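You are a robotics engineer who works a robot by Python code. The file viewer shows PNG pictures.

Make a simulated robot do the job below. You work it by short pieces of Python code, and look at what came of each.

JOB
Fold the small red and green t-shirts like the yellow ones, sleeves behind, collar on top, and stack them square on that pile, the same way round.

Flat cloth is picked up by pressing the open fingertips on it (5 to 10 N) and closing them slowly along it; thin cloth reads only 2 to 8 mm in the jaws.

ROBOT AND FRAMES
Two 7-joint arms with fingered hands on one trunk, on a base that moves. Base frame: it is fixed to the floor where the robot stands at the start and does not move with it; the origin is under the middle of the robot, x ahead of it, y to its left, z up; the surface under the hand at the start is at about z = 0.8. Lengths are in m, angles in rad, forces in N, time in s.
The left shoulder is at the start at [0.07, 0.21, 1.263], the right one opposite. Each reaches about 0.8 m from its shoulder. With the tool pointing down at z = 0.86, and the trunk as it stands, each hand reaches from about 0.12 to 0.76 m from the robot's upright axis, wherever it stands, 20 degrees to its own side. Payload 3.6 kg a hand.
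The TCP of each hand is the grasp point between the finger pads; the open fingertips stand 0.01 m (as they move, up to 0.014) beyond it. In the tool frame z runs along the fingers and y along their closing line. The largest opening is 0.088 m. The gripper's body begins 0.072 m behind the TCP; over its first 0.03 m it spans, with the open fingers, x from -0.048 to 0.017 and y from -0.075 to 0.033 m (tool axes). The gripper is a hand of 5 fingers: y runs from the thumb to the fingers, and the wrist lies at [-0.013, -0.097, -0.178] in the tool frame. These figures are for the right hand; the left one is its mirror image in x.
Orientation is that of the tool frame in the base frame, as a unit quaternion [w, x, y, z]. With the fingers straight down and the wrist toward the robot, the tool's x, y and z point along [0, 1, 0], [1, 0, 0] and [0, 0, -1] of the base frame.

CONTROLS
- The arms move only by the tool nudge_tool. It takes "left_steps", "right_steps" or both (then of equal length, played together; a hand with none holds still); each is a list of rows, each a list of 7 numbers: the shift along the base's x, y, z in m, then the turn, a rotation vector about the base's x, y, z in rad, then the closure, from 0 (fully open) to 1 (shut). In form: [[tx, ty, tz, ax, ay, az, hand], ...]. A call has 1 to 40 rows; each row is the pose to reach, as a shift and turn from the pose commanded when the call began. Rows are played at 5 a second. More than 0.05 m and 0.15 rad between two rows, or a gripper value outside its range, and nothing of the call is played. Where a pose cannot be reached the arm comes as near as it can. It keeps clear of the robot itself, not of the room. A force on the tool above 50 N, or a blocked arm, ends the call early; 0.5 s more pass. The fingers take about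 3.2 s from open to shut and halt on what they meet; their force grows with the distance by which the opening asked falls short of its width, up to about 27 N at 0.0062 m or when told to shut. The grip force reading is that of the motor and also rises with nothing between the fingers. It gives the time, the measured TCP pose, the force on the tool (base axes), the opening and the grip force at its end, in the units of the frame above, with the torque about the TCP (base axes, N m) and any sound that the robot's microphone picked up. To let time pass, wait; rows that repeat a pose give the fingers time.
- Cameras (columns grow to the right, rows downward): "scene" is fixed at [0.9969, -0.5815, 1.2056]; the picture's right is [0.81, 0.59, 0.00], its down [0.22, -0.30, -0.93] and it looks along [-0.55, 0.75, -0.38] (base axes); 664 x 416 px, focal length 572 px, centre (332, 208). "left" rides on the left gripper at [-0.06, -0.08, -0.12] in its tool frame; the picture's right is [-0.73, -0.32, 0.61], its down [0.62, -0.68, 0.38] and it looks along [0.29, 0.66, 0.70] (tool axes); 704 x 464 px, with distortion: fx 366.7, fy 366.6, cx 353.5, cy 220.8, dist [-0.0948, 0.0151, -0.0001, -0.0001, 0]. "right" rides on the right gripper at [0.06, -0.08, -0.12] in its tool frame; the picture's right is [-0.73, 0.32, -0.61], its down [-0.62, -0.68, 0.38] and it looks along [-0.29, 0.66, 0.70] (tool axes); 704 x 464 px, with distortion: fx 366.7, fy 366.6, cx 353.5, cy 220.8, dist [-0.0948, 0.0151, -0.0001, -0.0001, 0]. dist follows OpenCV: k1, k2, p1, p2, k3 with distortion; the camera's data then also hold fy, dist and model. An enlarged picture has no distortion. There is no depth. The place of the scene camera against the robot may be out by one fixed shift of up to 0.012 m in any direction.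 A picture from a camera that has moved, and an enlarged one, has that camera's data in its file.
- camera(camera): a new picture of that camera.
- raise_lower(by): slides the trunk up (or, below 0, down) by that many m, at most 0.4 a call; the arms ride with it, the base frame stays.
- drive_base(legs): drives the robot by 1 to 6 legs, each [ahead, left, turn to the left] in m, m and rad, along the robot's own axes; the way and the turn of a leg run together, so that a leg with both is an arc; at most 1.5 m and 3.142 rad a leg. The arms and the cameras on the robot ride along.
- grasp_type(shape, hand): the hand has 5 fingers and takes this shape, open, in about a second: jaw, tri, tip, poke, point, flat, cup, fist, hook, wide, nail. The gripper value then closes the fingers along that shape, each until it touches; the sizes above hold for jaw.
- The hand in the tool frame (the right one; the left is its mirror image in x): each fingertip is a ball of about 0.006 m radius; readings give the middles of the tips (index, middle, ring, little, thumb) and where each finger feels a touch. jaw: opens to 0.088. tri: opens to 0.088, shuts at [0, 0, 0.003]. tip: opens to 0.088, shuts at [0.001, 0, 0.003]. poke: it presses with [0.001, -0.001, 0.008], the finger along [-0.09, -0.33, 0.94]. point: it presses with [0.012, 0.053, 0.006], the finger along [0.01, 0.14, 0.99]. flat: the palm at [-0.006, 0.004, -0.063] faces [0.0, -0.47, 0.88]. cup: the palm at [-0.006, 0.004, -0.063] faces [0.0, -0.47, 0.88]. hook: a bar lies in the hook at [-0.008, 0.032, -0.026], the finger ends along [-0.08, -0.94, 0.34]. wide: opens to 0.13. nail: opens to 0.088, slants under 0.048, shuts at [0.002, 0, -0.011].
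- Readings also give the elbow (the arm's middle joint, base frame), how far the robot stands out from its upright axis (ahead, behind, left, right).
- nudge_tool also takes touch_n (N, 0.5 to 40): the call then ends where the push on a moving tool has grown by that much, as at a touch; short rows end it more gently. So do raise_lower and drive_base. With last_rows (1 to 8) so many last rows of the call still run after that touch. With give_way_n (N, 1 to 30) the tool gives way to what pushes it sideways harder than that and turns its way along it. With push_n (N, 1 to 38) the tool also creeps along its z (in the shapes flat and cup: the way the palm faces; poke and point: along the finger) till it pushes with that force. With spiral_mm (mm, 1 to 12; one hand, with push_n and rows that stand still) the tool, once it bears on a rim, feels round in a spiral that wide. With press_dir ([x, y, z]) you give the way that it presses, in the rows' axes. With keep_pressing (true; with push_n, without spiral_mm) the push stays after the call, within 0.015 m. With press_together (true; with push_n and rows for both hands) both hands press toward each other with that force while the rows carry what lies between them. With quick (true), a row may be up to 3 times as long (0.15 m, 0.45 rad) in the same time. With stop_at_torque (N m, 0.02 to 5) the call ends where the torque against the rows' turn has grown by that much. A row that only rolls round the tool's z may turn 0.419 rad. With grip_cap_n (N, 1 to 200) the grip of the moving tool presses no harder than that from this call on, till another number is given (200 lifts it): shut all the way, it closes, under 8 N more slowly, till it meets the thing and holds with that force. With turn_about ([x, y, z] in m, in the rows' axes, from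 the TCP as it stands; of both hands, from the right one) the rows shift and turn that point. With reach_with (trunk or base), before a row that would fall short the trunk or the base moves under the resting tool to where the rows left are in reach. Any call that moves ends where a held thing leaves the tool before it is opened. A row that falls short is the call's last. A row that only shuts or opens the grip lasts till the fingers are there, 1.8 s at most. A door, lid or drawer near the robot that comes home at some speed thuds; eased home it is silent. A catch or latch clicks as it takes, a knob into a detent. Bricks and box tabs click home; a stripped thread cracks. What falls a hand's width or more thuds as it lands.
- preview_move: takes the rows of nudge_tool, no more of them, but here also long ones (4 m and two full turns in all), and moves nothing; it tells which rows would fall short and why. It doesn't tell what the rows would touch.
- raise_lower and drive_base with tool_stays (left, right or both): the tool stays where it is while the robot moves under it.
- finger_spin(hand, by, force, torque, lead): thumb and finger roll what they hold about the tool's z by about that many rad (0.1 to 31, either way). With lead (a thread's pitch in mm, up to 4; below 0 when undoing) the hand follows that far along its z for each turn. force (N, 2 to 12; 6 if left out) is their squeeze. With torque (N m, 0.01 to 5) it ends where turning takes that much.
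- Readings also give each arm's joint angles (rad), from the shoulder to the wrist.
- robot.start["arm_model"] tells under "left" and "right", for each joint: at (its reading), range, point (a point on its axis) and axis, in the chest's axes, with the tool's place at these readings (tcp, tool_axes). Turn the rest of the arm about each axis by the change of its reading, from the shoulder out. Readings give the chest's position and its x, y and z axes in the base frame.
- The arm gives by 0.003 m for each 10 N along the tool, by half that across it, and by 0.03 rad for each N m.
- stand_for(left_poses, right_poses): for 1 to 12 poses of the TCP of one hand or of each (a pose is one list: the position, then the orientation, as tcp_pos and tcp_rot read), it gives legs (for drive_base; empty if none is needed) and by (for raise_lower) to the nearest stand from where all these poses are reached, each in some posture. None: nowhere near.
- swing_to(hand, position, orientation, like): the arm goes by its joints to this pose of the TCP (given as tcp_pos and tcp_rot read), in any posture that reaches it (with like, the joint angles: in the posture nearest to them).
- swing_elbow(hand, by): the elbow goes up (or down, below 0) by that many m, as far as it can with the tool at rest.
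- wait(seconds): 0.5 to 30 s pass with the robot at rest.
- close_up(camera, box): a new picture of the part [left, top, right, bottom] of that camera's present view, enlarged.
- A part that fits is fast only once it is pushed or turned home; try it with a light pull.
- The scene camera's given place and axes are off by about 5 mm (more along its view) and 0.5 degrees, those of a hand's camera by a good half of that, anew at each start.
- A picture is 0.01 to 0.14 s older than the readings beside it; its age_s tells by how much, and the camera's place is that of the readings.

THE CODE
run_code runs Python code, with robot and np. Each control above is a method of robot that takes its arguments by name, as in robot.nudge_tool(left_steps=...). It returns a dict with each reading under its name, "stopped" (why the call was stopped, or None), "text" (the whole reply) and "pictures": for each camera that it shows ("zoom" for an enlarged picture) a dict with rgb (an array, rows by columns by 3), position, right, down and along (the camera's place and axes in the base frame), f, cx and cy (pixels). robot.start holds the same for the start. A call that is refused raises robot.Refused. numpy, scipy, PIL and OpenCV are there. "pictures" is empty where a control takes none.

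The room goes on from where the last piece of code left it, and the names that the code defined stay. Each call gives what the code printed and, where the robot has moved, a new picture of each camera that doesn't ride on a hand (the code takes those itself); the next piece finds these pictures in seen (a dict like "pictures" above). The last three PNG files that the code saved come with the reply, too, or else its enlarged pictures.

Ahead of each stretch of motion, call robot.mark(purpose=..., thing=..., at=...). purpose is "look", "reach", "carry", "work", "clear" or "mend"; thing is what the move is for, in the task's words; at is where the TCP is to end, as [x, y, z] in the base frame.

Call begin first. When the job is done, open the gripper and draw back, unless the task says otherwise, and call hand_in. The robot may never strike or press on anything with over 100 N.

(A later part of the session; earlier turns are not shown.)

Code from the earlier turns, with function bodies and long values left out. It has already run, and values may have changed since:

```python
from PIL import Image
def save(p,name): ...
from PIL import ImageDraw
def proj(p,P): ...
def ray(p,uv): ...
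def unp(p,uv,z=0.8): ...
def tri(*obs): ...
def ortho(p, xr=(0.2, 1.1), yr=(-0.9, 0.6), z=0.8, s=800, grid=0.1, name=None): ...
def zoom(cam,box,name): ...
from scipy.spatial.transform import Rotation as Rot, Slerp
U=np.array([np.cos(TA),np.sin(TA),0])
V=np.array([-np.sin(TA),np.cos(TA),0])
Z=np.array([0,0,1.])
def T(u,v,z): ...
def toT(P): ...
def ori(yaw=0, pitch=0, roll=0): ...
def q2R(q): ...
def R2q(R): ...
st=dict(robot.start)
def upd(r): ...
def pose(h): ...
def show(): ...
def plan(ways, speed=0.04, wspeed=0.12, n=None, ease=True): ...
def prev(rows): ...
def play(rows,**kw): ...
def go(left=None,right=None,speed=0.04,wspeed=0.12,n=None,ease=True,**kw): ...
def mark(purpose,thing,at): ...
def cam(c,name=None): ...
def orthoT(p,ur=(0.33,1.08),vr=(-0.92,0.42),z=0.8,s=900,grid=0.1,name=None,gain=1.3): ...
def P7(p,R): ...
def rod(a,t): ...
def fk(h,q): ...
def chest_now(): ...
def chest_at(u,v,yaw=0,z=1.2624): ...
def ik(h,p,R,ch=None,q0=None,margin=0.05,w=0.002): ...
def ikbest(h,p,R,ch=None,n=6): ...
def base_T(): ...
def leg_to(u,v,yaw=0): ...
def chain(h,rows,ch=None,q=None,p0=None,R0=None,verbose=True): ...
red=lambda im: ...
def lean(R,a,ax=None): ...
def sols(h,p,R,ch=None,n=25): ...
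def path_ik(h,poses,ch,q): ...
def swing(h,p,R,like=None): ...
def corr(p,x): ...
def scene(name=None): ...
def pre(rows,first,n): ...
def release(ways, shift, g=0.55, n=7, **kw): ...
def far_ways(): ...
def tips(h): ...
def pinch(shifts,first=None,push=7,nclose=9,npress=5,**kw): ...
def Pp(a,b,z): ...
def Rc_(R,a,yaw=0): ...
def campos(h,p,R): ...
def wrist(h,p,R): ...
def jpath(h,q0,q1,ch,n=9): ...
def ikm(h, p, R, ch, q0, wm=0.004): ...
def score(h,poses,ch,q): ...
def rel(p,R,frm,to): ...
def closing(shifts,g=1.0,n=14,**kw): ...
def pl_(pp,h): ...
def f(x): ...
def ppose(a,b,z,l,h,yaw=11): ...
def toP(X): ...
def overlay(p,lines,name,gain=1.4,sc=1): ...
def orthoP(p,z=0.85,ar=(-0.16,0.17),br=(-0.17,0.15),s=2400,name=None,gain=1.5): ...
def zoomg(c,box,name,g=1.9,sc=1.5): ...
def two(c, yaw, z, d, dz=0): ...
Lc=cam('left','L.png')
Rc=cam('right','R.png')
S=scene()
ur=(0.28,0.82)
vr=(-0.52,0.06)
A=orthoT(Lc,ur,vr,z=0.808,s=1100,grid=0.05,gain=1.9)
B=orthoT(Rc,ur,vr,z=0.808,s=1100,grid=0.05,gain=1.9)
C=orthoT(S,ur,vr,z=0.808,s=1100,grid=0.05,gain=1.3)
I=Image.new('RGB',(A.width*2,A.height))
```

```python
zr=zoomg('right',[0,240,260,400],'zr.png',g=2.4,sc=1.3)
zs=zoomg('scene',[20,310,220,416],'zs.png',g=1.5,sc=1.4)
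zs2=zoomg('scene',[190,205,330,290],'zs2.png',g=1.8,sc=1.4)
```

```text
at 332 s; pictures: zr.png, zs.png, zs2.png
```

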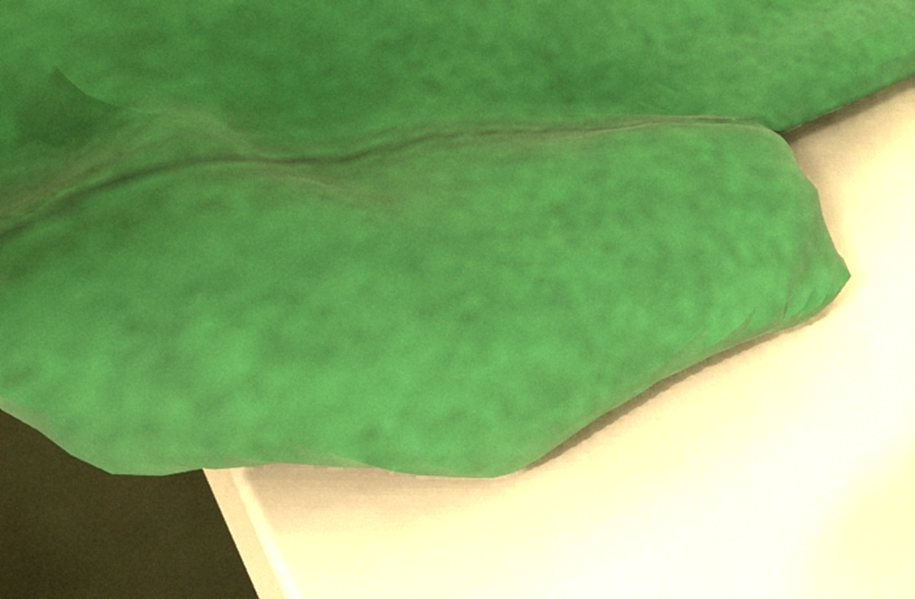

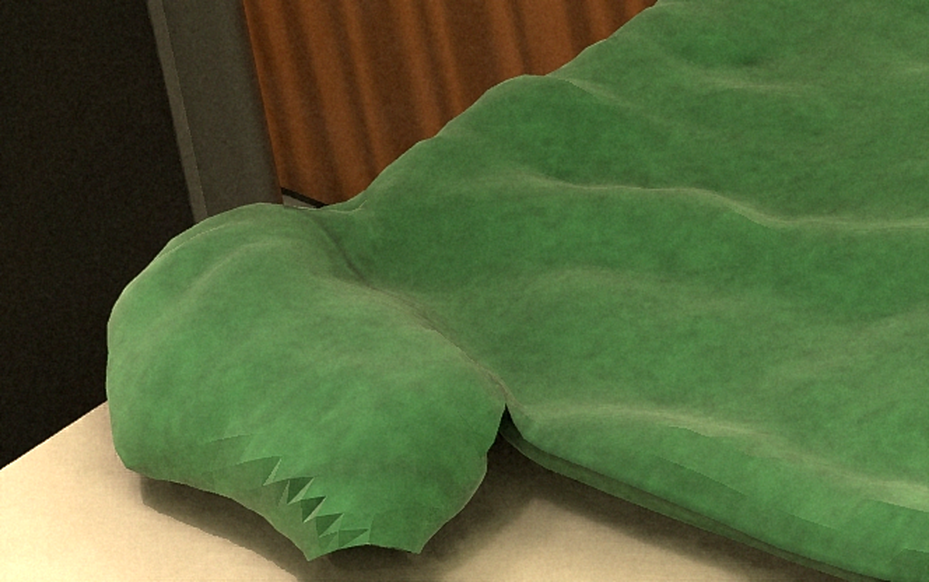

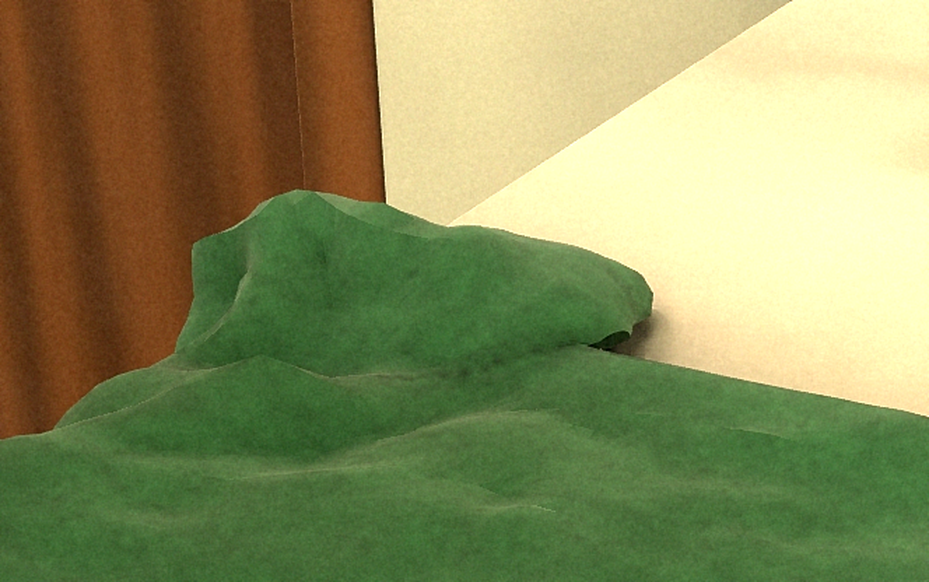

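```python
X,e=tri((Lc,(337,76)),(Rc,(373,189)));print('R hem corner',toT(X),e)
for uv in [(300,240),(330,218),(260,258),(222,275)]: print('R edge',toT(unp(Rc,uv,0.805)[0]))
for uv in [(310,252),(380,248),(430,244),(478,240)]: print('L edge',toT(unp(Lc,uv,0.805)[0]))
c0,C0=chest_now();print(toT(c0))
def rollU(R,a): return Rot.from_rotvec(U*np.radians(a))*R   # a>0: fingertips swing to the left (+v)
print(rollU(ori(),20).apply([0,0,1])@V)
qL=np.array(st['left_joint angles']);qR=np.array(st['right_joint angles'])
for (bu,bv,by,bz) in [(0.143,-0.2475,4.9,1.26),(0.143,-0.2475,4.9,1.2),(0.18,-0.2475,4.9,1.26),(0.18,-0.2475,0,1.22)]:
    ch=chest_at(bu,bv,by,bz);print(bu,bv,by,bz)
    P={}
    P['R hem']=('right',[(T(0.73,-0.37,0.81),rollU(ori(8,12),10)),(T(0.795,-0.365,0.82),rollU(ori(8,12),10)),(T(0.795,-0.31,0.88),rollU(ori(8,12),-10)),(T(0.79,-0.255,0.83),rollU(ori(8,12),-25))],qR)
    P['L hem']=('left',[(T(0.71,-0.085,0.81),rollU(ori(0,12),-10)),(T(0.775,-0.08,0.82),rollU(ori(0,12),-10)),(T(0.78,-0.135,0.88),rollU(ori(0,12),10)),(T(0.78,-0.19,0.83),rollU(ori(0,12),25))],qL)
    P['L@Rsleeve']=('left',[(T(0.6,-0.25,0.9),ori(-50,10)),(T(0.51,-0.42,0.81),ori(-70,10)),(T(0.51,-0.33,0.92),rollU(ori(-70,10),-15)),(T(0.50,-0.21,0.84),rollU(ori(-70,10),-30))],qL)
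    P['R@Lsleeve']=('right',[(T(0.6,-0.2,0.9),ori(50,10)),(T(0.49,-0.06,0.81),ori(75,10)),(T(0.49,-0.15,0.92),rollU(ori(75,10),15)),(T(0.50,-0.27,0.84),rollU(ori(75,10),30))],qR)
    for k,(h,ps,q) in P.items():
        E,M,a,b,Q=score(h,ps,ch,q);print('  ',k,'err %.4f marg %.2f elbv %.2f %.2f'%(E,M,a,b),np.round(Q[1],2),np.round(Q[-1],2))
```

```text
R hem corner [ 0.7426 -0.3773  0.8248] [np.float64(0.00031994378537983614), np.float64(0.00031994378538007233)]
R edge [ 0.605 -0.4    0.805]
R edge [ 0.6629 -0.3891  0.805 ]
R edge [ 0.551  -0.4018  0.805 ]
R edge [ 0.5095 -0.4031  0.805 ]
L edge [ 0.6915 -0.0828  0.805 ]
L edge [ 0.5829 -0.0864  0.805 ]
L edge [ 0.5246 -0.0894  0.805 ]
L edge [ 0.4784 -0.0919  0.805 ]
[ 0.1414 -0.2468  1.3876]
0.34202014332566877
0.143 -0.2475 4.9 1.26
   R hem err 0.0001 marg 0.35 elbv -0.61 -0.42 [ 0.84  0.58 -1.32  1.18  0.29 -0.48  1.22] [ 1.    0.08 -1.53  0.89  0.16 -1.07  1.05]
   L hem err 0.0001 marg 0.31 elbv -0.07 0.12 [ 0.77  0.41 -1.13  1.12  0.31 -0.57  1.  ] [ 0.92 -0.1  -1.38  0.74 -0.06 -1.04  1.03]
   L@Rsleeve err 0.0000 marg 0.46 elbv -0.02 0.17 [ 0.82  0.06 -1.68  1.44  0.56 -0.57  0.36] [ 0.89  0.75 -1.88  1.68  0.49  0.4   0.49]
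   R@Lsleeve err 0.0001 marg 0.44 elbv -0.66 -0.46 [ 0.85  0.2  -1.71  1.58  0.44 -0.57  0.54] [ 0.69  0.91 -1.66  1.75  0.35  0.39  0.5 ]
0.143 -0.2475 4.9 1.2
   R hem err 0.0001 marg 0.20 elbv -0.63 -0.45 [ 0.88  0.66 -1.25  1.38  0.4  -0.63  1.11] [ 1.1   0.17 -1.54  1.12  0.26 -1.22  1.02]
   L hem err 0.0001 marg 0.20 elbv -0.03 0.14 [ 0.86  0.51 -1.17  1.32  0.39 -0.72  1.03] [ 1.04  0.02 -1.48  1.01  0.11 -1.22  1.02]
   L@Rsleeve err 0.0000 marg 0.45 elbv -0.01 0.19 [ 0.92  0.09 -1.66  1.62  0.6  -0.7   0.44] [ 1.02  0.85 -1.89  1.89  0.54  0.29  0.51]
   R@Lsleeve err 0.0001 marg 0.31 elbv -0.68 -0.48 [ 0.88  0.24 -1.61  1.75  0.52 -0.74  0.49] [ 0.83  1.02 -1.71  1.96  0.43  0.29  0.51]
0.18 -0.2475 4.9 1.26
   R hem err 0.0000 marg 0.20 elbv -0.63 -0.45 [ 0.75  0.66 -1.26  1.38  0.18 -0.57  1.29] [ 0.94  0.17 -1.49  1.12  0.08 -1.21  1.08]
   L hem err 0.0001 marg 0.22 elbv -0.03 0.13 [ 0.68  0.5  -1.1   1.33  0.21 -0.65  1.08] [ 0.83  0.02 -1.34  1.02 -0.14 -1.2   1.02]
   L@Rsleeve err 0.0000 marg 0.46 elbv -0.01 0.19 [ 0.74  0.09 -1.67  1.55  0.42 -0.65  0.44] [ 0.75  0.82 -1.77  1.79  0.38  0.33  0.49]
   R@Lsleeve err 0.0001 marg 0.34 elbv -0.67 -0.47 [ 0.77  0.21 -1.7   1.67  0.32 -0.66  0.6 ] [ 0.52  0.95 -1.54  1.85  0.26  0.34  0.49]
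0.18 -0.2475 0 1.22
   R hem err 0.0000 marg 0.17 elbv -0.64 -0.46 [ 0.84  0.59 -1.27  1.42  0.31 -0.64  1.15] [ 1.04  0.09 -1.56  1.14  0.19 -1.24  1.05]
   L hem err 0.0001 marg 0.05 elbv -0.00 0.16 [ 0.69  0.68 -1.11  1.54  0.25 -0.76  1.18] [ 0.91  0.2  -1.4   1.28 -0.   -1.36  1.06]
   L@Rsleeve err 0.0000 marg 0.31 elbv -0.01 0.20 [ 0.79  0.19 -1.63  1.74  0.39 -0.77  0.55] [ 0.67  0.99 -1.62  1.98  0.37  0.24  0.5 ]
   R@Lsleeve err 0.0001 marg 0.30 elbv -0.69 -0.47 [ 0.83  0.15 -1.68  1.73  0.44 -0.74  0.52] [ 0.77  0.94 -1.72  1.95  0.35  0.27  0.5 ]
at 332 s; pictures: none, as the robot has not moved
```

```python
RhR=rollU(ori(8,10),10);RhL=rollU(ori(0,10),-10)
pL=T(0.706,-0.092,0.84);pR=T(0.714,-0.368,0.84)
rows=plan({'left':[(pL+Z*0.12,RhL,0.62)],'right':[(pR+Z*0.12,RhR,0.62)]})
r=prev(rows)
if 'every row' in r['text']:
    mark('reach','green t-shirt hem corners',pR)
    play(rows);upd(robot.raise_lower(by=-0.115));show();print(toT(chest_now()[0]));print(tips('left'),tips('right'))
    Lc=cam('left','L.png');Rc=cam('right','R.png')
```

```text
every row is in reach
left fingertips at the last pose, as now bent (base frame): [[0.744, 0.017, 0.963], [0.7, 0.024, 0.997], [0.694, 0.038, 1.001], [0.691, 0.047, 1.004], [0.68, 0.006, 0.953]]
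right fingertips at the last pose, as now bent (base frame): [[0.791, -0.251, 0.963], [0.753, -0.276, 0.996], [0.753, -0.291, 0.999], [0.754, -0.302, 1.003], [0.729, -0.267, 0.95]]
t 336.4 stopped: None
left T [ 0.7061 -0.0927  0.8452] F [0.0, -0.5, -0.1] w 0.0333 g 0.0 elb [0.35  0.121 1.058] q [0.625, 0.548, -1.072, 1.52, 0.215, -0.794, 1.079]
right T [ 0.7133 -0.3689  0.8447] F [0.6, 0.9, -0.4] w 0.0342 g 0.0 elb [ 0.398 -0.629  1.089] q [0.653, 0.764, -1.196, 1.621, 0.164, -0.695, 1.281]
[ 0.1428 -0.247   1.2729]
[[ 0.7296 -0.0924  0.8462]
 [ 0.6963 -0.0785  0.8831]
 [ 0.6926 -0.0655  0.8856]
 [ 0.6912 -0.054   0.889 ]
 [ 0.6837 -0.0938  0.8388]] [[ 0.7354 -0.3663  0.8466]
 [ 0.7044 -0.3831  0.8805]
 [ 0.7026 -0.398   0.8839]
 [ 0.7015 -0.409   0.8878]
 [ 0.6909 -0.3706  0.8382]]
at 336 s; pictures: scene, L.png, R.png
```

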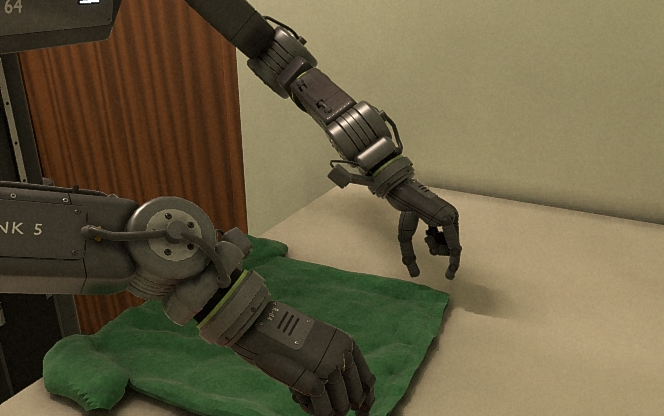

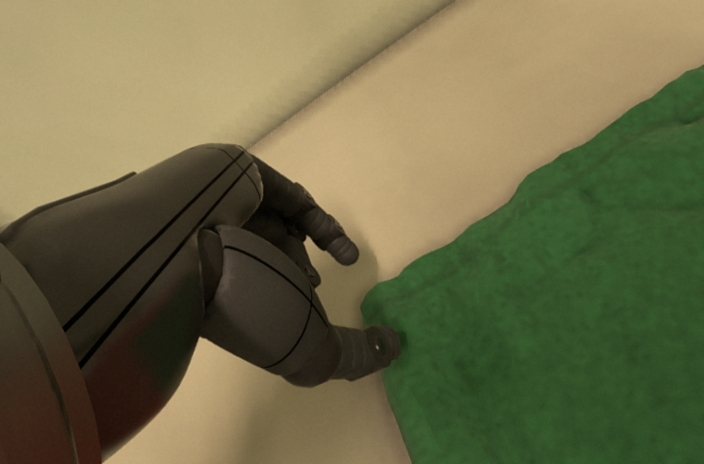

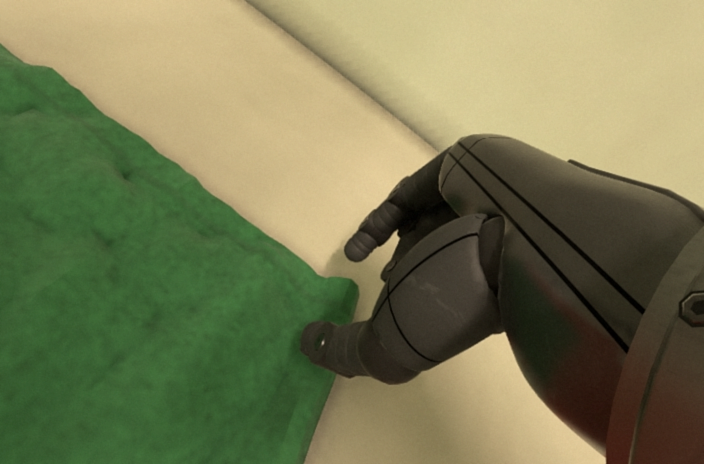

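```python
def dots(p,pts,box=None,g=2.0,sc=2):
    I=Image.fromarray(np.clip(p['rgb'].astype(float)*g,0,255).astype(np.uint8))
    I=I.resize((I.width*sc,I.height*sc),Image.LANCZOS);d=ImageDraw.Draw(I)
    for P in pts:
        x,y=(proj(p,np.array(P))+0.5)*sc;d.ellipse([x-4,y-4,x+4,y+4],outline=(255,0,0),width=2)
    return I.crop([b*sc for b in box]) if box else I
def side(ims,name):
    I=Image.new('RGB',(sum(i.width for i in ims),max(i.height for i in ims)));x=0
    for i in ims: I.paste(i,(x,0));x+=i.width
    I.save(name)
side([dots(Lc,[T(0.7296,-0.0924,0.81),T(0.6837,-0.0938,0.81)],(280,200,560,464)),dots(Rc,[T(0.7354,-0.3663,0.81),T(0.691,-0.3706,0.81)],(160,200,440,464))],'d.png')
for uv in [(362,300),(378,284),(385,390),(410,455),(430,254)]: print('L',toT(unp(Lc,uv,0.806)[0]))
for uv in [(357,285),(325,278),(335,380),(305,460)]: print('R',toT(unp(Rc,uv,0.81)[0]))
```

```text
L [ 0.7331 -0.0764  0.806 ]
L [ 0.7371 -0.0881  0.806 ]
L [ 0.6813 -0.0743  0.806 ]
L [ 0.6523 -0.0765  0.806 ]
L [ 0.7364 -0.1211  0.806 ]
R [ 0.7567 -0.3826  0.81  ]
R [ 0.7462 -0.3645  0.81  ]
R [ 0.6983 -0.3922  0.81  ]
R [ 0.662  -0.3935  0.81  ]
at 336 s; pictures: d.png
```

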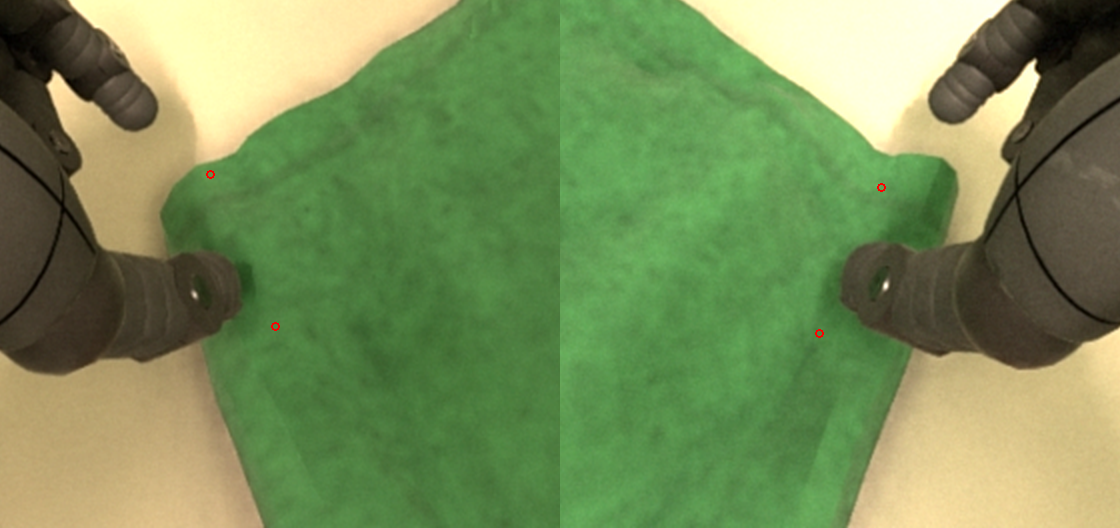

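```python
RhR=rollU(ori(6,2),10);RhL=rollU(ori(2,2),-10)
pL=T(0.703,-0.089,0.826);pR=T(0.714,-0.374,0.826)
mark('reach','green t-shirt hem corners',pR-Z*0.016)
go(left=[(pL,RhL,0.64)],right=[(pR,RhR,0.64)],speed=0.02,wspeed=0.08)
r=pinch({'left':np.zeros(3),'right':np.zeros(3)},first={'left':T(0,0,-0.014),'right':T(0,0,-0.014)},push=6,nclose=8,press_dir=[0,0,-1])
show();print(tips('left')[[0,4]],tips('right')[[0,4]])
Lc=cam('left');Rc=cam('right');side([dots(Lc,[],(230,170,560,464)),dots(Rc,[],(140,170,470,464))],'d.png')
```

```text
t 343.4 stopped: None
left T [ 0.7026 -0.0891  0.8098] F [-0.5, 0.2, 6.1] w 0.0072 g 27.0 elb [0.363 0.107 1.058] q [0.656, 0.496, -1.098, 1.363, 0.375, -0.778, 0.984]
right T [ 0.7136 -0.373   0.8098] F [-0.5, 0.6, 5.4] w 0.0075 g 26.8 elb [ 0.415 -0.612  1.089] q [0.717, 0.705, -1.262, 1.457, 0.401, -0.67, 1.141]
[[ 0.712  -0.0904  0.808 ]
 [ 0.6986 -0.0903  0.8093]] [[ 0.7216 -0.371   0.8086]
 [ 0.71   -0.3715  0.8089]]
at 343 s; pictures: scene, d.png
```

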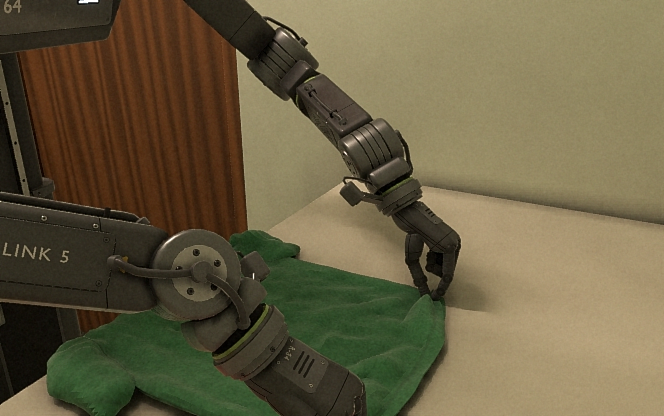

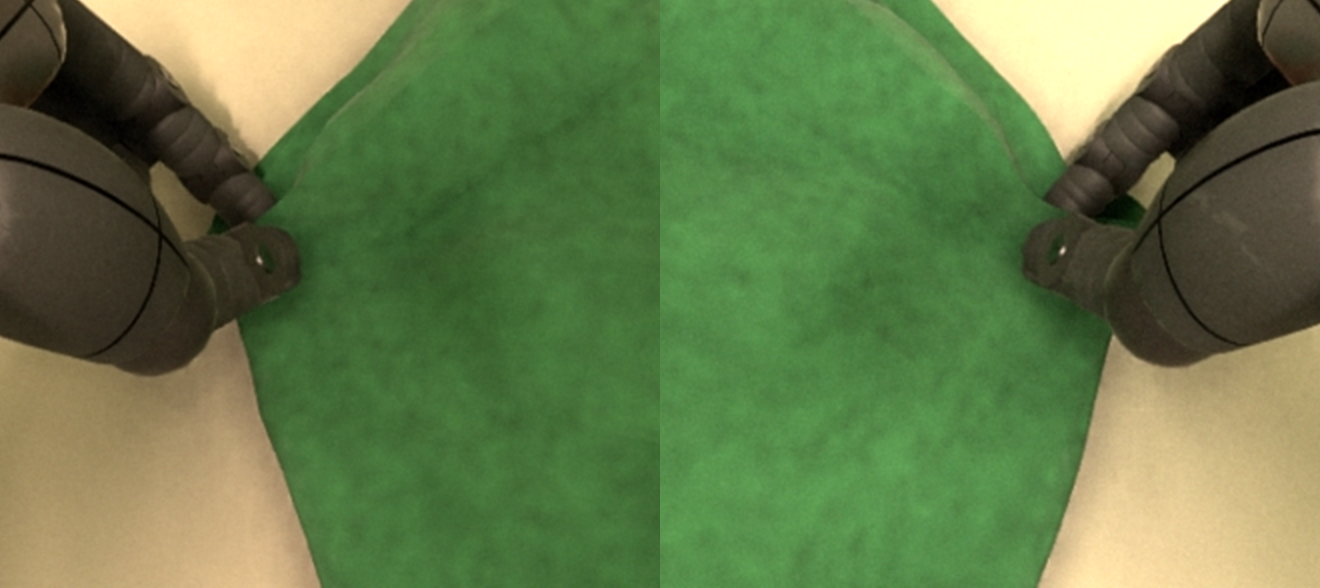

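```python
pL=T(0.776,-0.083,0.817);pR=T(0.783,-0.372,0.817)
rows=plan({'left':[(T(0.712,-0.088,0.819),None,1),(pL,rollU(ori(2,6),-10),1)],'right':[(T(0.722,-0.373,0.819),None,1),(pR,rollU(ori(6,6),10),1)]},speed=0.012)
r=prev(rows)
if 'every row' in r['text']:
    mark('work','green t-shirt',pR);play(rows);show()
    S=scene();zs=zoomg('scene',[40,170,520,416],'zs.png',g=1.4,sc=1.3)
    orthoT(S,(0.28,0.86),vr,z=0.808,s=1100,grid=0.05,gain=1.3,name='o2.png')
```

```text
every row is in reach
left fingertips at the last pose, as now bent (base frame): [[0.789, 0.032, 0.814], [0.77, 0.046, 0.861], [0.766, 0.06, 0.865], [0.762, 0.07, 0.867], [0.776, 0.03, 0.813]]
right fingertips at the last pose, as now bent (base frame): [[0.837, -0.25, 0.814], [0.827, -0.27, 0.861], [0.827, -0.285, 0.864], [0.828, -0.296, 0.866], [0.826, -0.253, 0.813]]
t 346.4 stopped: None
left T [ 0.7755 -0.0819  0.8139] F [0.3, -0.7, 0.4] w 0.0072 g 26.7 elb [0.403 0.066 1.072] q [0.784, 0.342, -1.089, 1.011, 0.456, -0.623, 0.848]
right T [ 0.7837 -0.3717  0.8144] F [0.8, 0.6, -0.5] w 0.0072 g 26.9 elb [ 0.443 -0.574  1.091] q [0.808, 0.567, -1.251, 1.166, 0.466, -0.541, 1.028]
at 346 s; pictures: scene, zs.png, o2.png
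```

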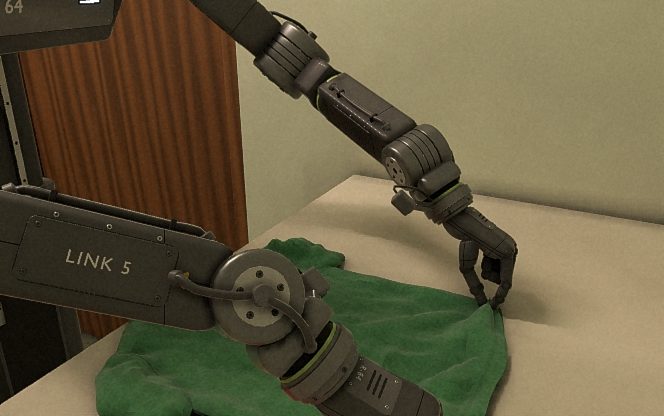

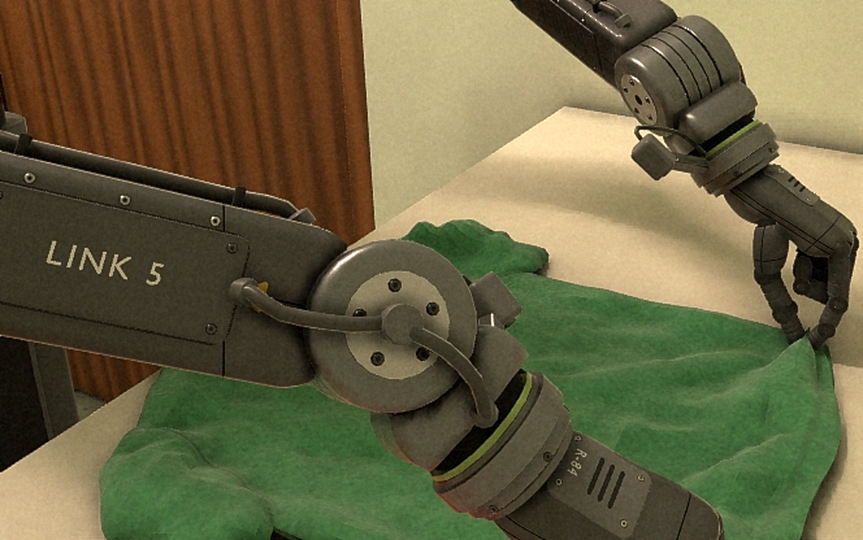

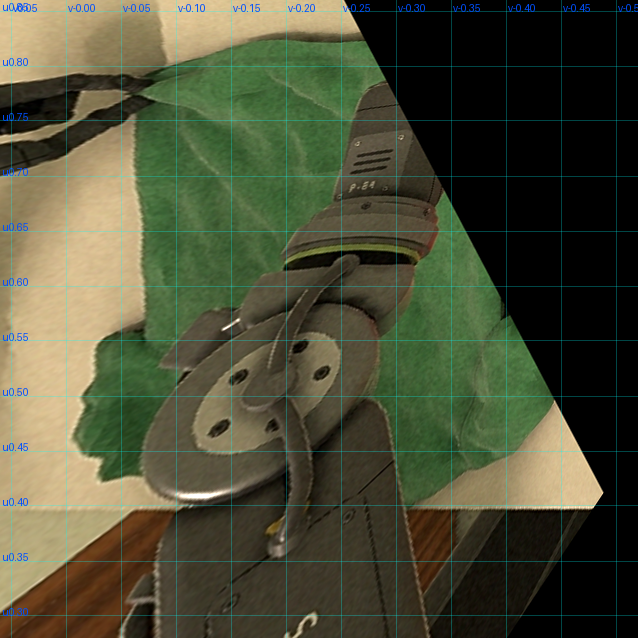

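```python
Rs=ori(-68,3)
rows=release({'left':[(T(0.775,-0.095,0.865),None,0.6),(T(0.62,-0.24,0.92),ori(-40,6),0.6),(T(0.505,-0.385,0.89),Rs,0.6)]},{'left':T(0.010,0,0)},g=0.62,n=6)
r=prev(rows)
if 'every row' in r['text']:
    mark('reach','green t-shirt right sleeve',T(0.505,-0.385,0.89));play(rows);show()
    Lc=cam('left','L.png');S=scene();Rc=cam('right')
    A=orthoT(Lc,(0.33,0.70),(-0.55,-0.2),z=0.815,s=1700,grid=0.05,gain=1.9);C=orthoT(S,(0.33,0.70),(-0.55,-0.2),z=0.815,s=1700,grid=0.05,gain=1.3);side([A,C],'o1.png')
```

```text
every row is in reach
left fingertips at the last pose, as now bent (base frame): [[0.56, -0.316, 0.889], [0.56, -0.3, 0.94], [0.572, -0.292, 0.945], [0.579, -0.285, 0.949], [0.554, -0.305, 0.889]]
t 354.9 stopped: None
left T [ 0.5054 -0.3859  0.8904] F [0.3, 0.4, 0.5] w 0.0336 g 0.0 elb [0.423 0.006 1.073] q [0.86, 0.15, -1.536, 1.731, 0.639, -0.937, 0.354]
right T [ 0.7838 -0.3721  0.8143] F [0.7, 1.0, -0.3] w 0.0072 g 27.1 elb [ 0.443 -0.574  1.091] q [0.81, 0.567, -1.251, 1.164, 0.468, -0.539, 1.028]
at 355 s; pictures: scene, L.png, o1.png
```

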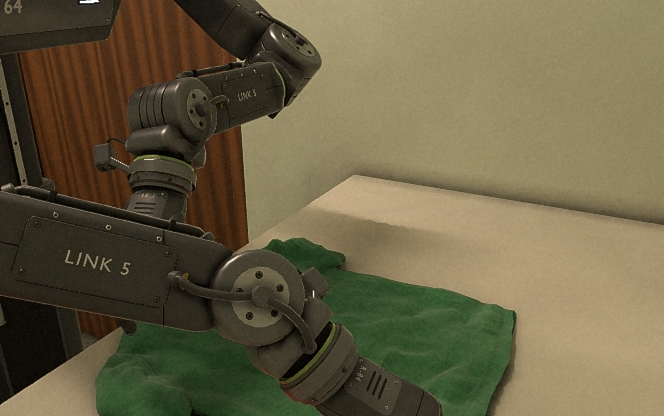

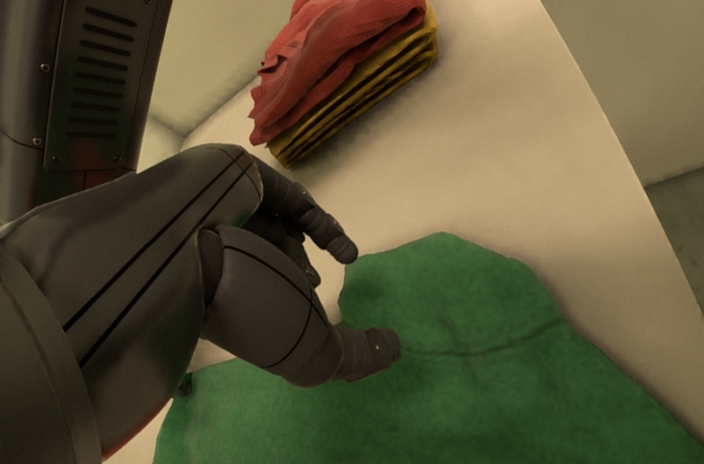

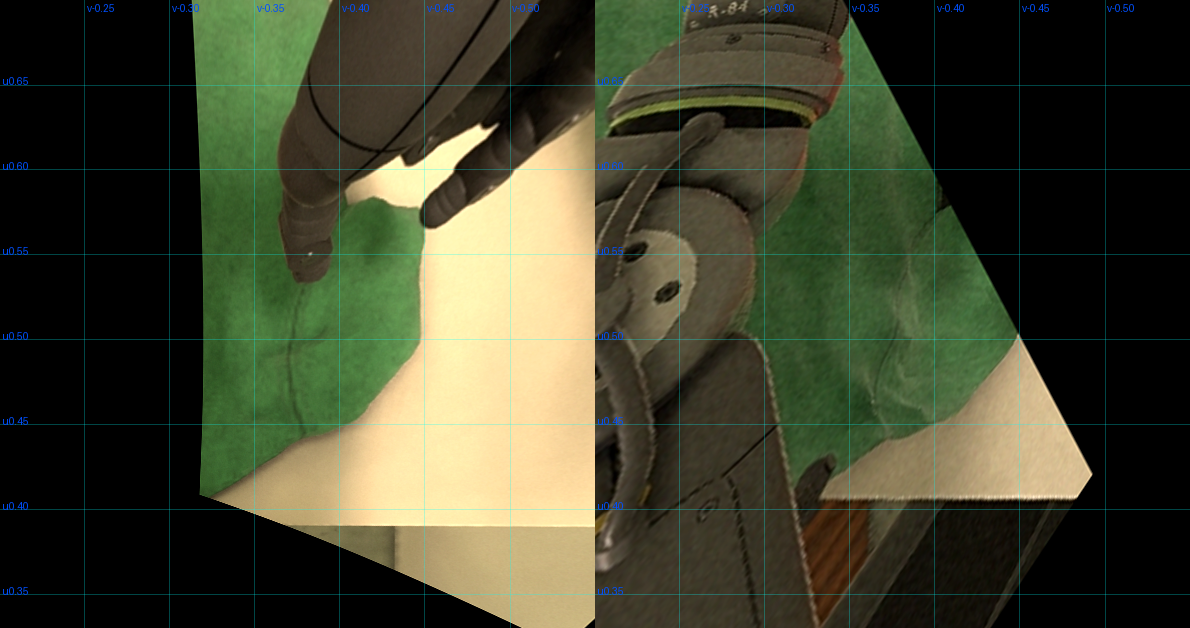

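```python
zl=zoomg('left',[320,200,620,400],'zl.png',g=2.4,sc=1.2)
zs=zoomg('scene',[80,340,220,416],'zs.png',g=1.6,sc=1.2)
zp=zoomg('left',[220,0,480,180],'zp.png',g=1.8,sc=1.2)
```

```text
at 355 s; pictures: zl.png, zs.png, zp.png
```

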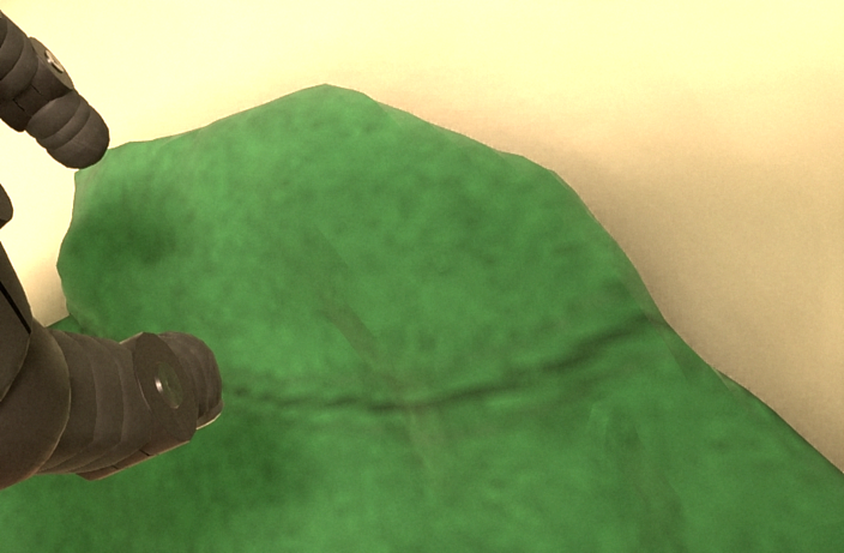

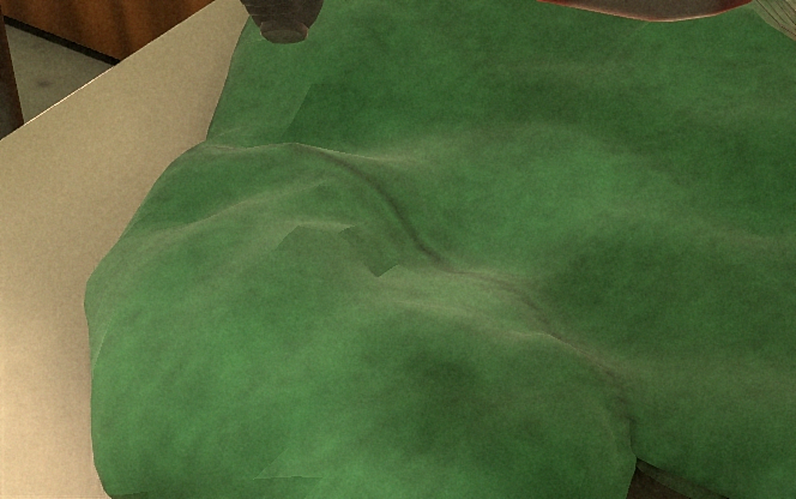

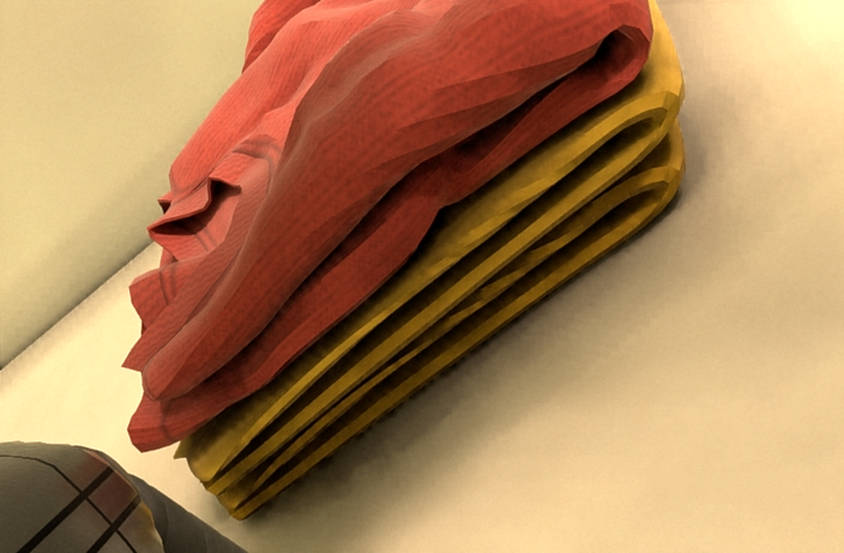

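```python
Rs=ori(-76,2)
rows=plan({'left':[(T(0.497,-0.412,0.86),Rs,0.6),(T(0.496,-0.416,0.836),Rs,0.6)]},speed=0.02)
r=prev(rows)
if 'every row' in r['text']:
    mark('reach','green t-shirt right sleeve',T(0.496,-0.416,0.81));play(rows)
    r=pinch({'left':np.zeros(3)},first={'left':T(0,0,-0.023)},push=6,nclose=8,press_dir=[0,0,-1])
    show();print(tips('left')[[0,4]])
    Lc=cam('left');dots(Lc,[],(230,120,704,464)).save('d.png')
```

```text
every row is in reach
left fingertips at the last pose, as now bent (base frame): [[0.561, -0.361, 0.834], [0.556, -0.332, 0.876], [0.568, -0.325, 0.883], [0.577, -0.319, 0.888], [0.543, -0.317, 0.832]]
t 361.5 stopped: None
left T [ 0.4953 -0.4164  0.8101] F [-1.5, 0.0, 7.1] w 0.0081 g 26.6 elb [ 0.41  -0.037  1.056] q [0.794, 0.014, -1.635, 1.396, 0.74, -0.71, 0.101]
right T [ 0.7834 -0.372   0.8146] F [0.8, 0.3, 0.0] w 0.0072 g 26.7 elb [ 0.444 -0.573  1.091] q [0.81, 0.565, -1.253, 1.161, 0.469, -0.539, 1.026]
[[ 0.4969 -0.427   0.8083]
 [ 0.4958 -0.4105  0.8089]]
at 362 s; pictures: scene, d.png
```

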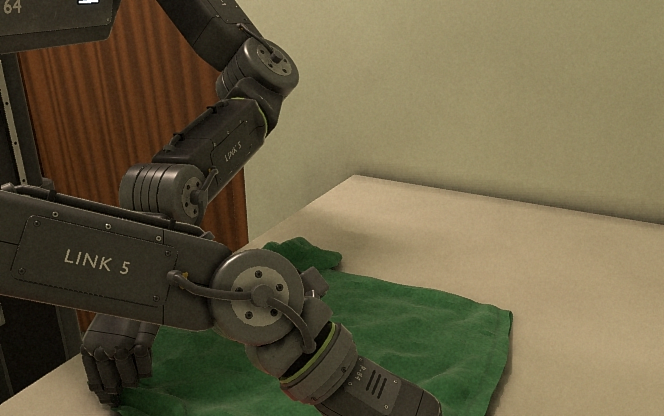

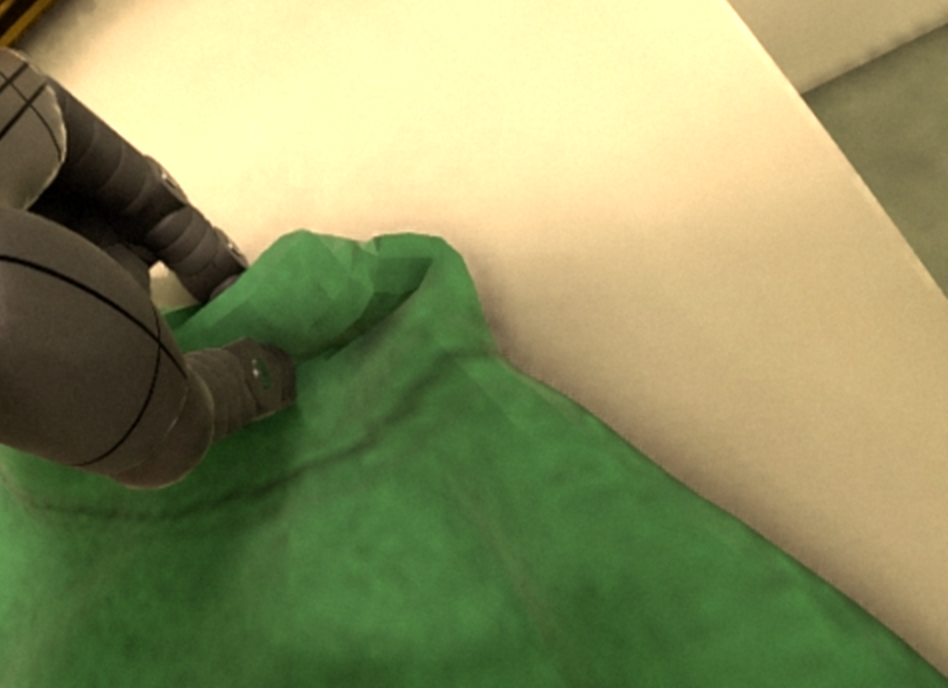

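```python
S1=S;S=scene();Rc=cam('right')
A=orthoT(S1,(0.38,0.86),(-0.45,0.03),z=0.812,s=1200,grid=0.05,gain=1.3);C=orthoT(S,(0.38,0.86),(-0.45,0.03),z=0.812,s=1200,grid=0.05,gain=1.3);side([A,C],'o1.png')
A=orthoT(Lc,(0.36,0.62),(-0.5,-0.28),z=0.812,s=2000,grid=0.05,gain=1.9);C=orthoT(Rc,(0.62,0.88),(-0.45,-0.15),z=0.812,s=2000,grid=0.05,gain=1.9);side([A,C],'o2.png')
```

```text
at 362 s; pictures: o1.png, o2.png
```

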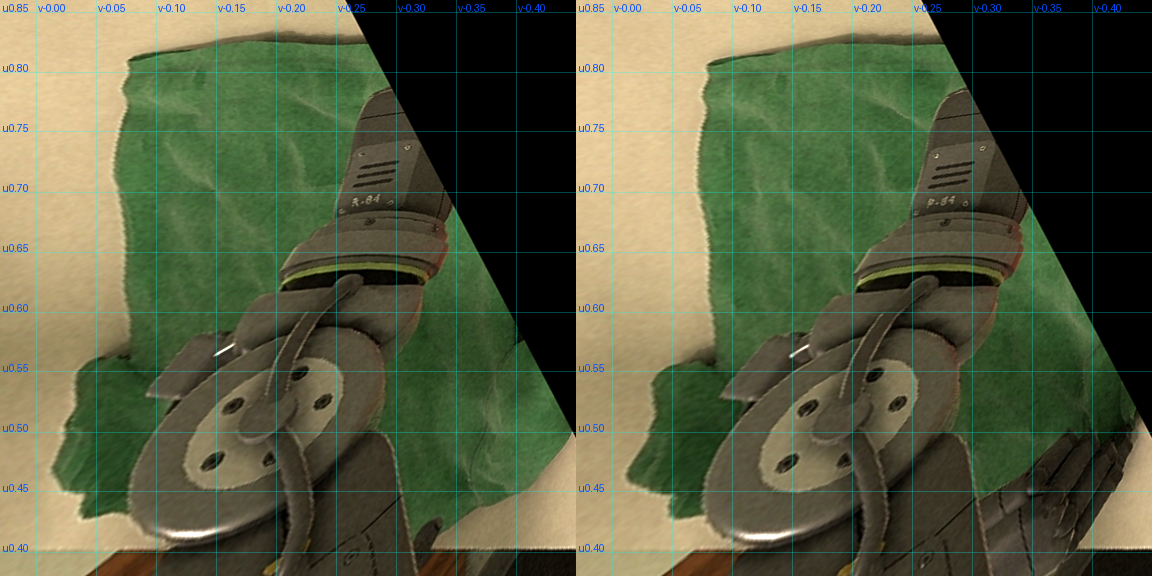

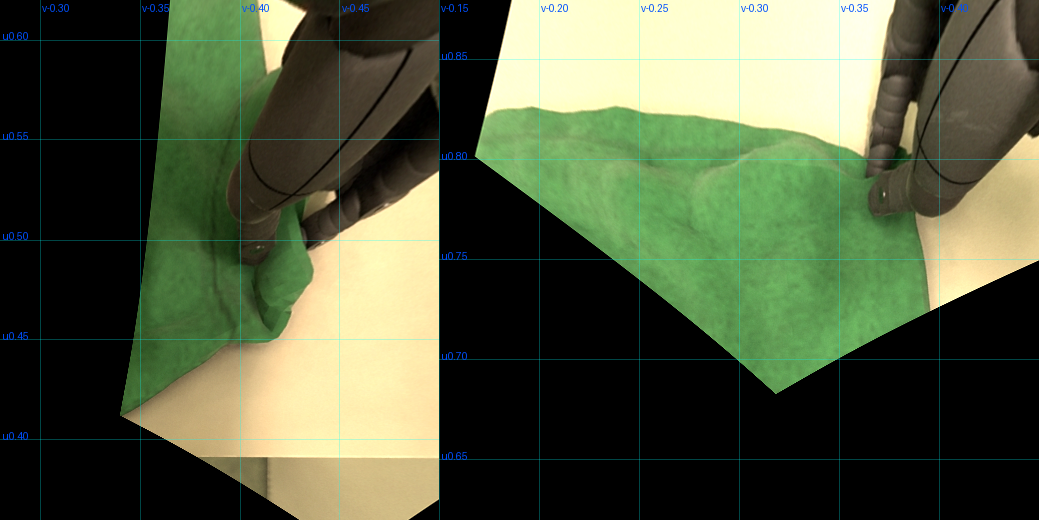

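```python
RL0=pose('left')[1];RR0=pose('right')[1]
rows=plan({'left':[(T(0.494,-0.395,0.848),rollU(RL0,-8),1),(T(0.490,-0.350,0.872),rollU(RL0,-20),1),(T(0.486,-0.305,0.860),rollU(RL0,-32),1),(T(0.484,-0.283,0.836),rollU(RL0,-37),1)],
           'right':[(T(0.784,-0.358,0.842),rollU(RR0,-8),1),(T(0.782,-0.322,0.862),rollU(RR0,-20),1),(T(0.779,-0.286,0.852),rollU(RR0,-32),1),(T(0.777,-0.268,0.830),rollU(RR0,-38),1)]},speed=0.016,wspeed=0.07)
print(len(rows['left']),campos('left',T(0.484,-0.283,0.836),rollU(RL0,-37)),campos('right',T(0.777,-0.268,0.83),rollU(RR0,-38)))
r=prev(rows)
if 'every row' in r['text']:
    mark('work','green t-shirt right side fold',T(0.777,-0.268,0.83));play(rows);show()
    Lc=cam('left','L.png');Rc=cam('right','R.png');S=scene()
```

```text
14 [ 0.4054 -0.1586  0.8885] [ 0.679  -0.1718  0.9045]
every row is in reach
left fingertips at the last pose, as now bent (base frame): [[0.523, -0.216, 0.838], [0.522, -0.175, 0.87], [0.533, -0.165, 0.871], [0.542, -0.158, 0.872], [0.521, -0.204, 0.829]]
right fingertips at the last pose, as now bent (base frame): [[0.816, -0.149, 0.828], [0.8, -0.136, 0.876], [0.8, -0.146, 0.888], [0.8, -0.154, 0.896], [0.804, -0.152, 0.828]]
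t 365.7 stopped: None
left T [ 0.4854 -0.282   0.8338] F [-0.2, -0.8, -0.1] w 0.0063 g 27.2 elb [0.425 0.103 1.123] q [1.082, 0.454, -2.204, 1.597, 1.051, 0.487, 0.051]
right T [ 0.7775 -0.2681  0.8297] F [-1.7, -0.4, -1.2] w 0.0072 g 27.0 elb [ 0.481 -0.414  1.101] q [0.967, 0.045, -1.457, 0.834, 0.171, -1.164, 0.977]
at 366 s; pictures: scene, L.png, R.png
```

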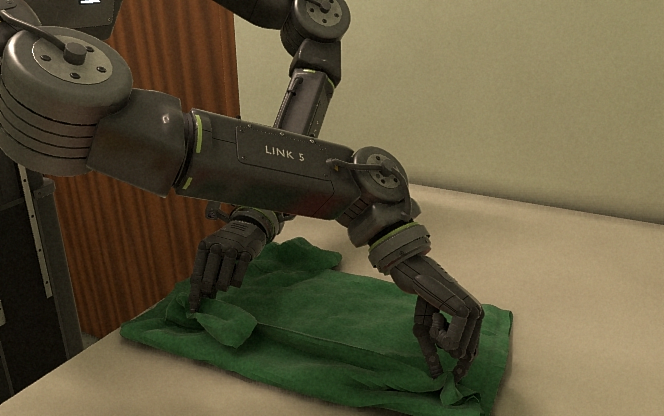

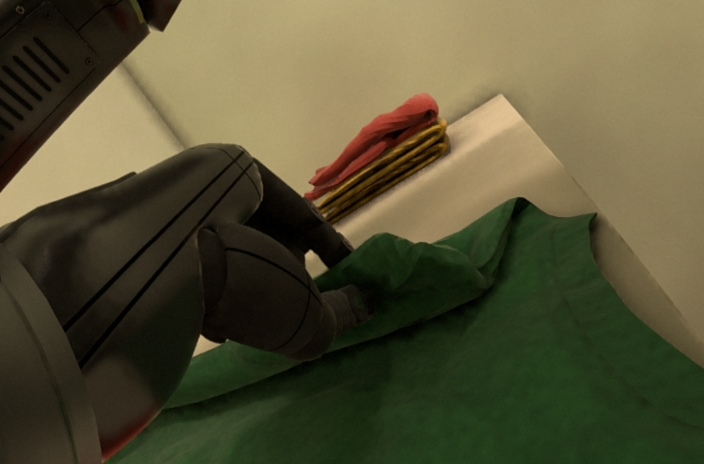

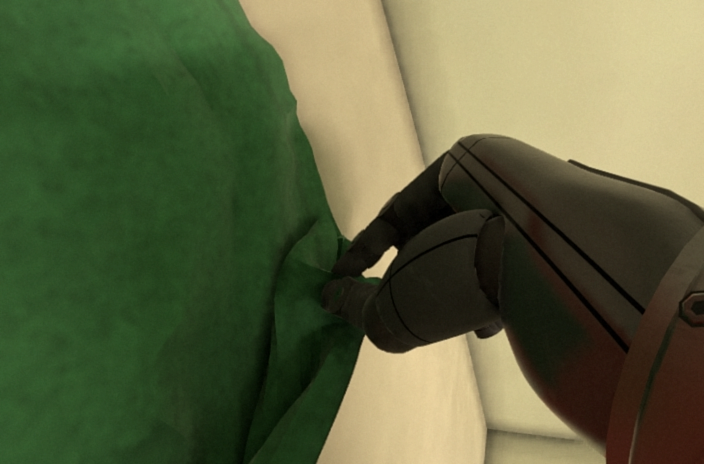

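```python
zs=zoomg('scene',[100,220,530,416],'zs.png',g=1.6,sc=1.4)
C=orthoT(S,(0.35,0.86),(-0.45,0.03),z=0.808,s=1300,grid=0.05,gain=1.5);A=orthoT(Lc,(0.35,0.86),(-0.45,-0.15),z=0.812,s=1300,grid=0.05,gain=2.4);B=orthoT(Rc,(0.35,0.86),(-0.45,-0.15),z=0.812,s=1300,grid=0.05,gain=2.4);side([C,A,B],'o1.png')
```

```text
at 366 s; pictures: zs.png, o1.png
```

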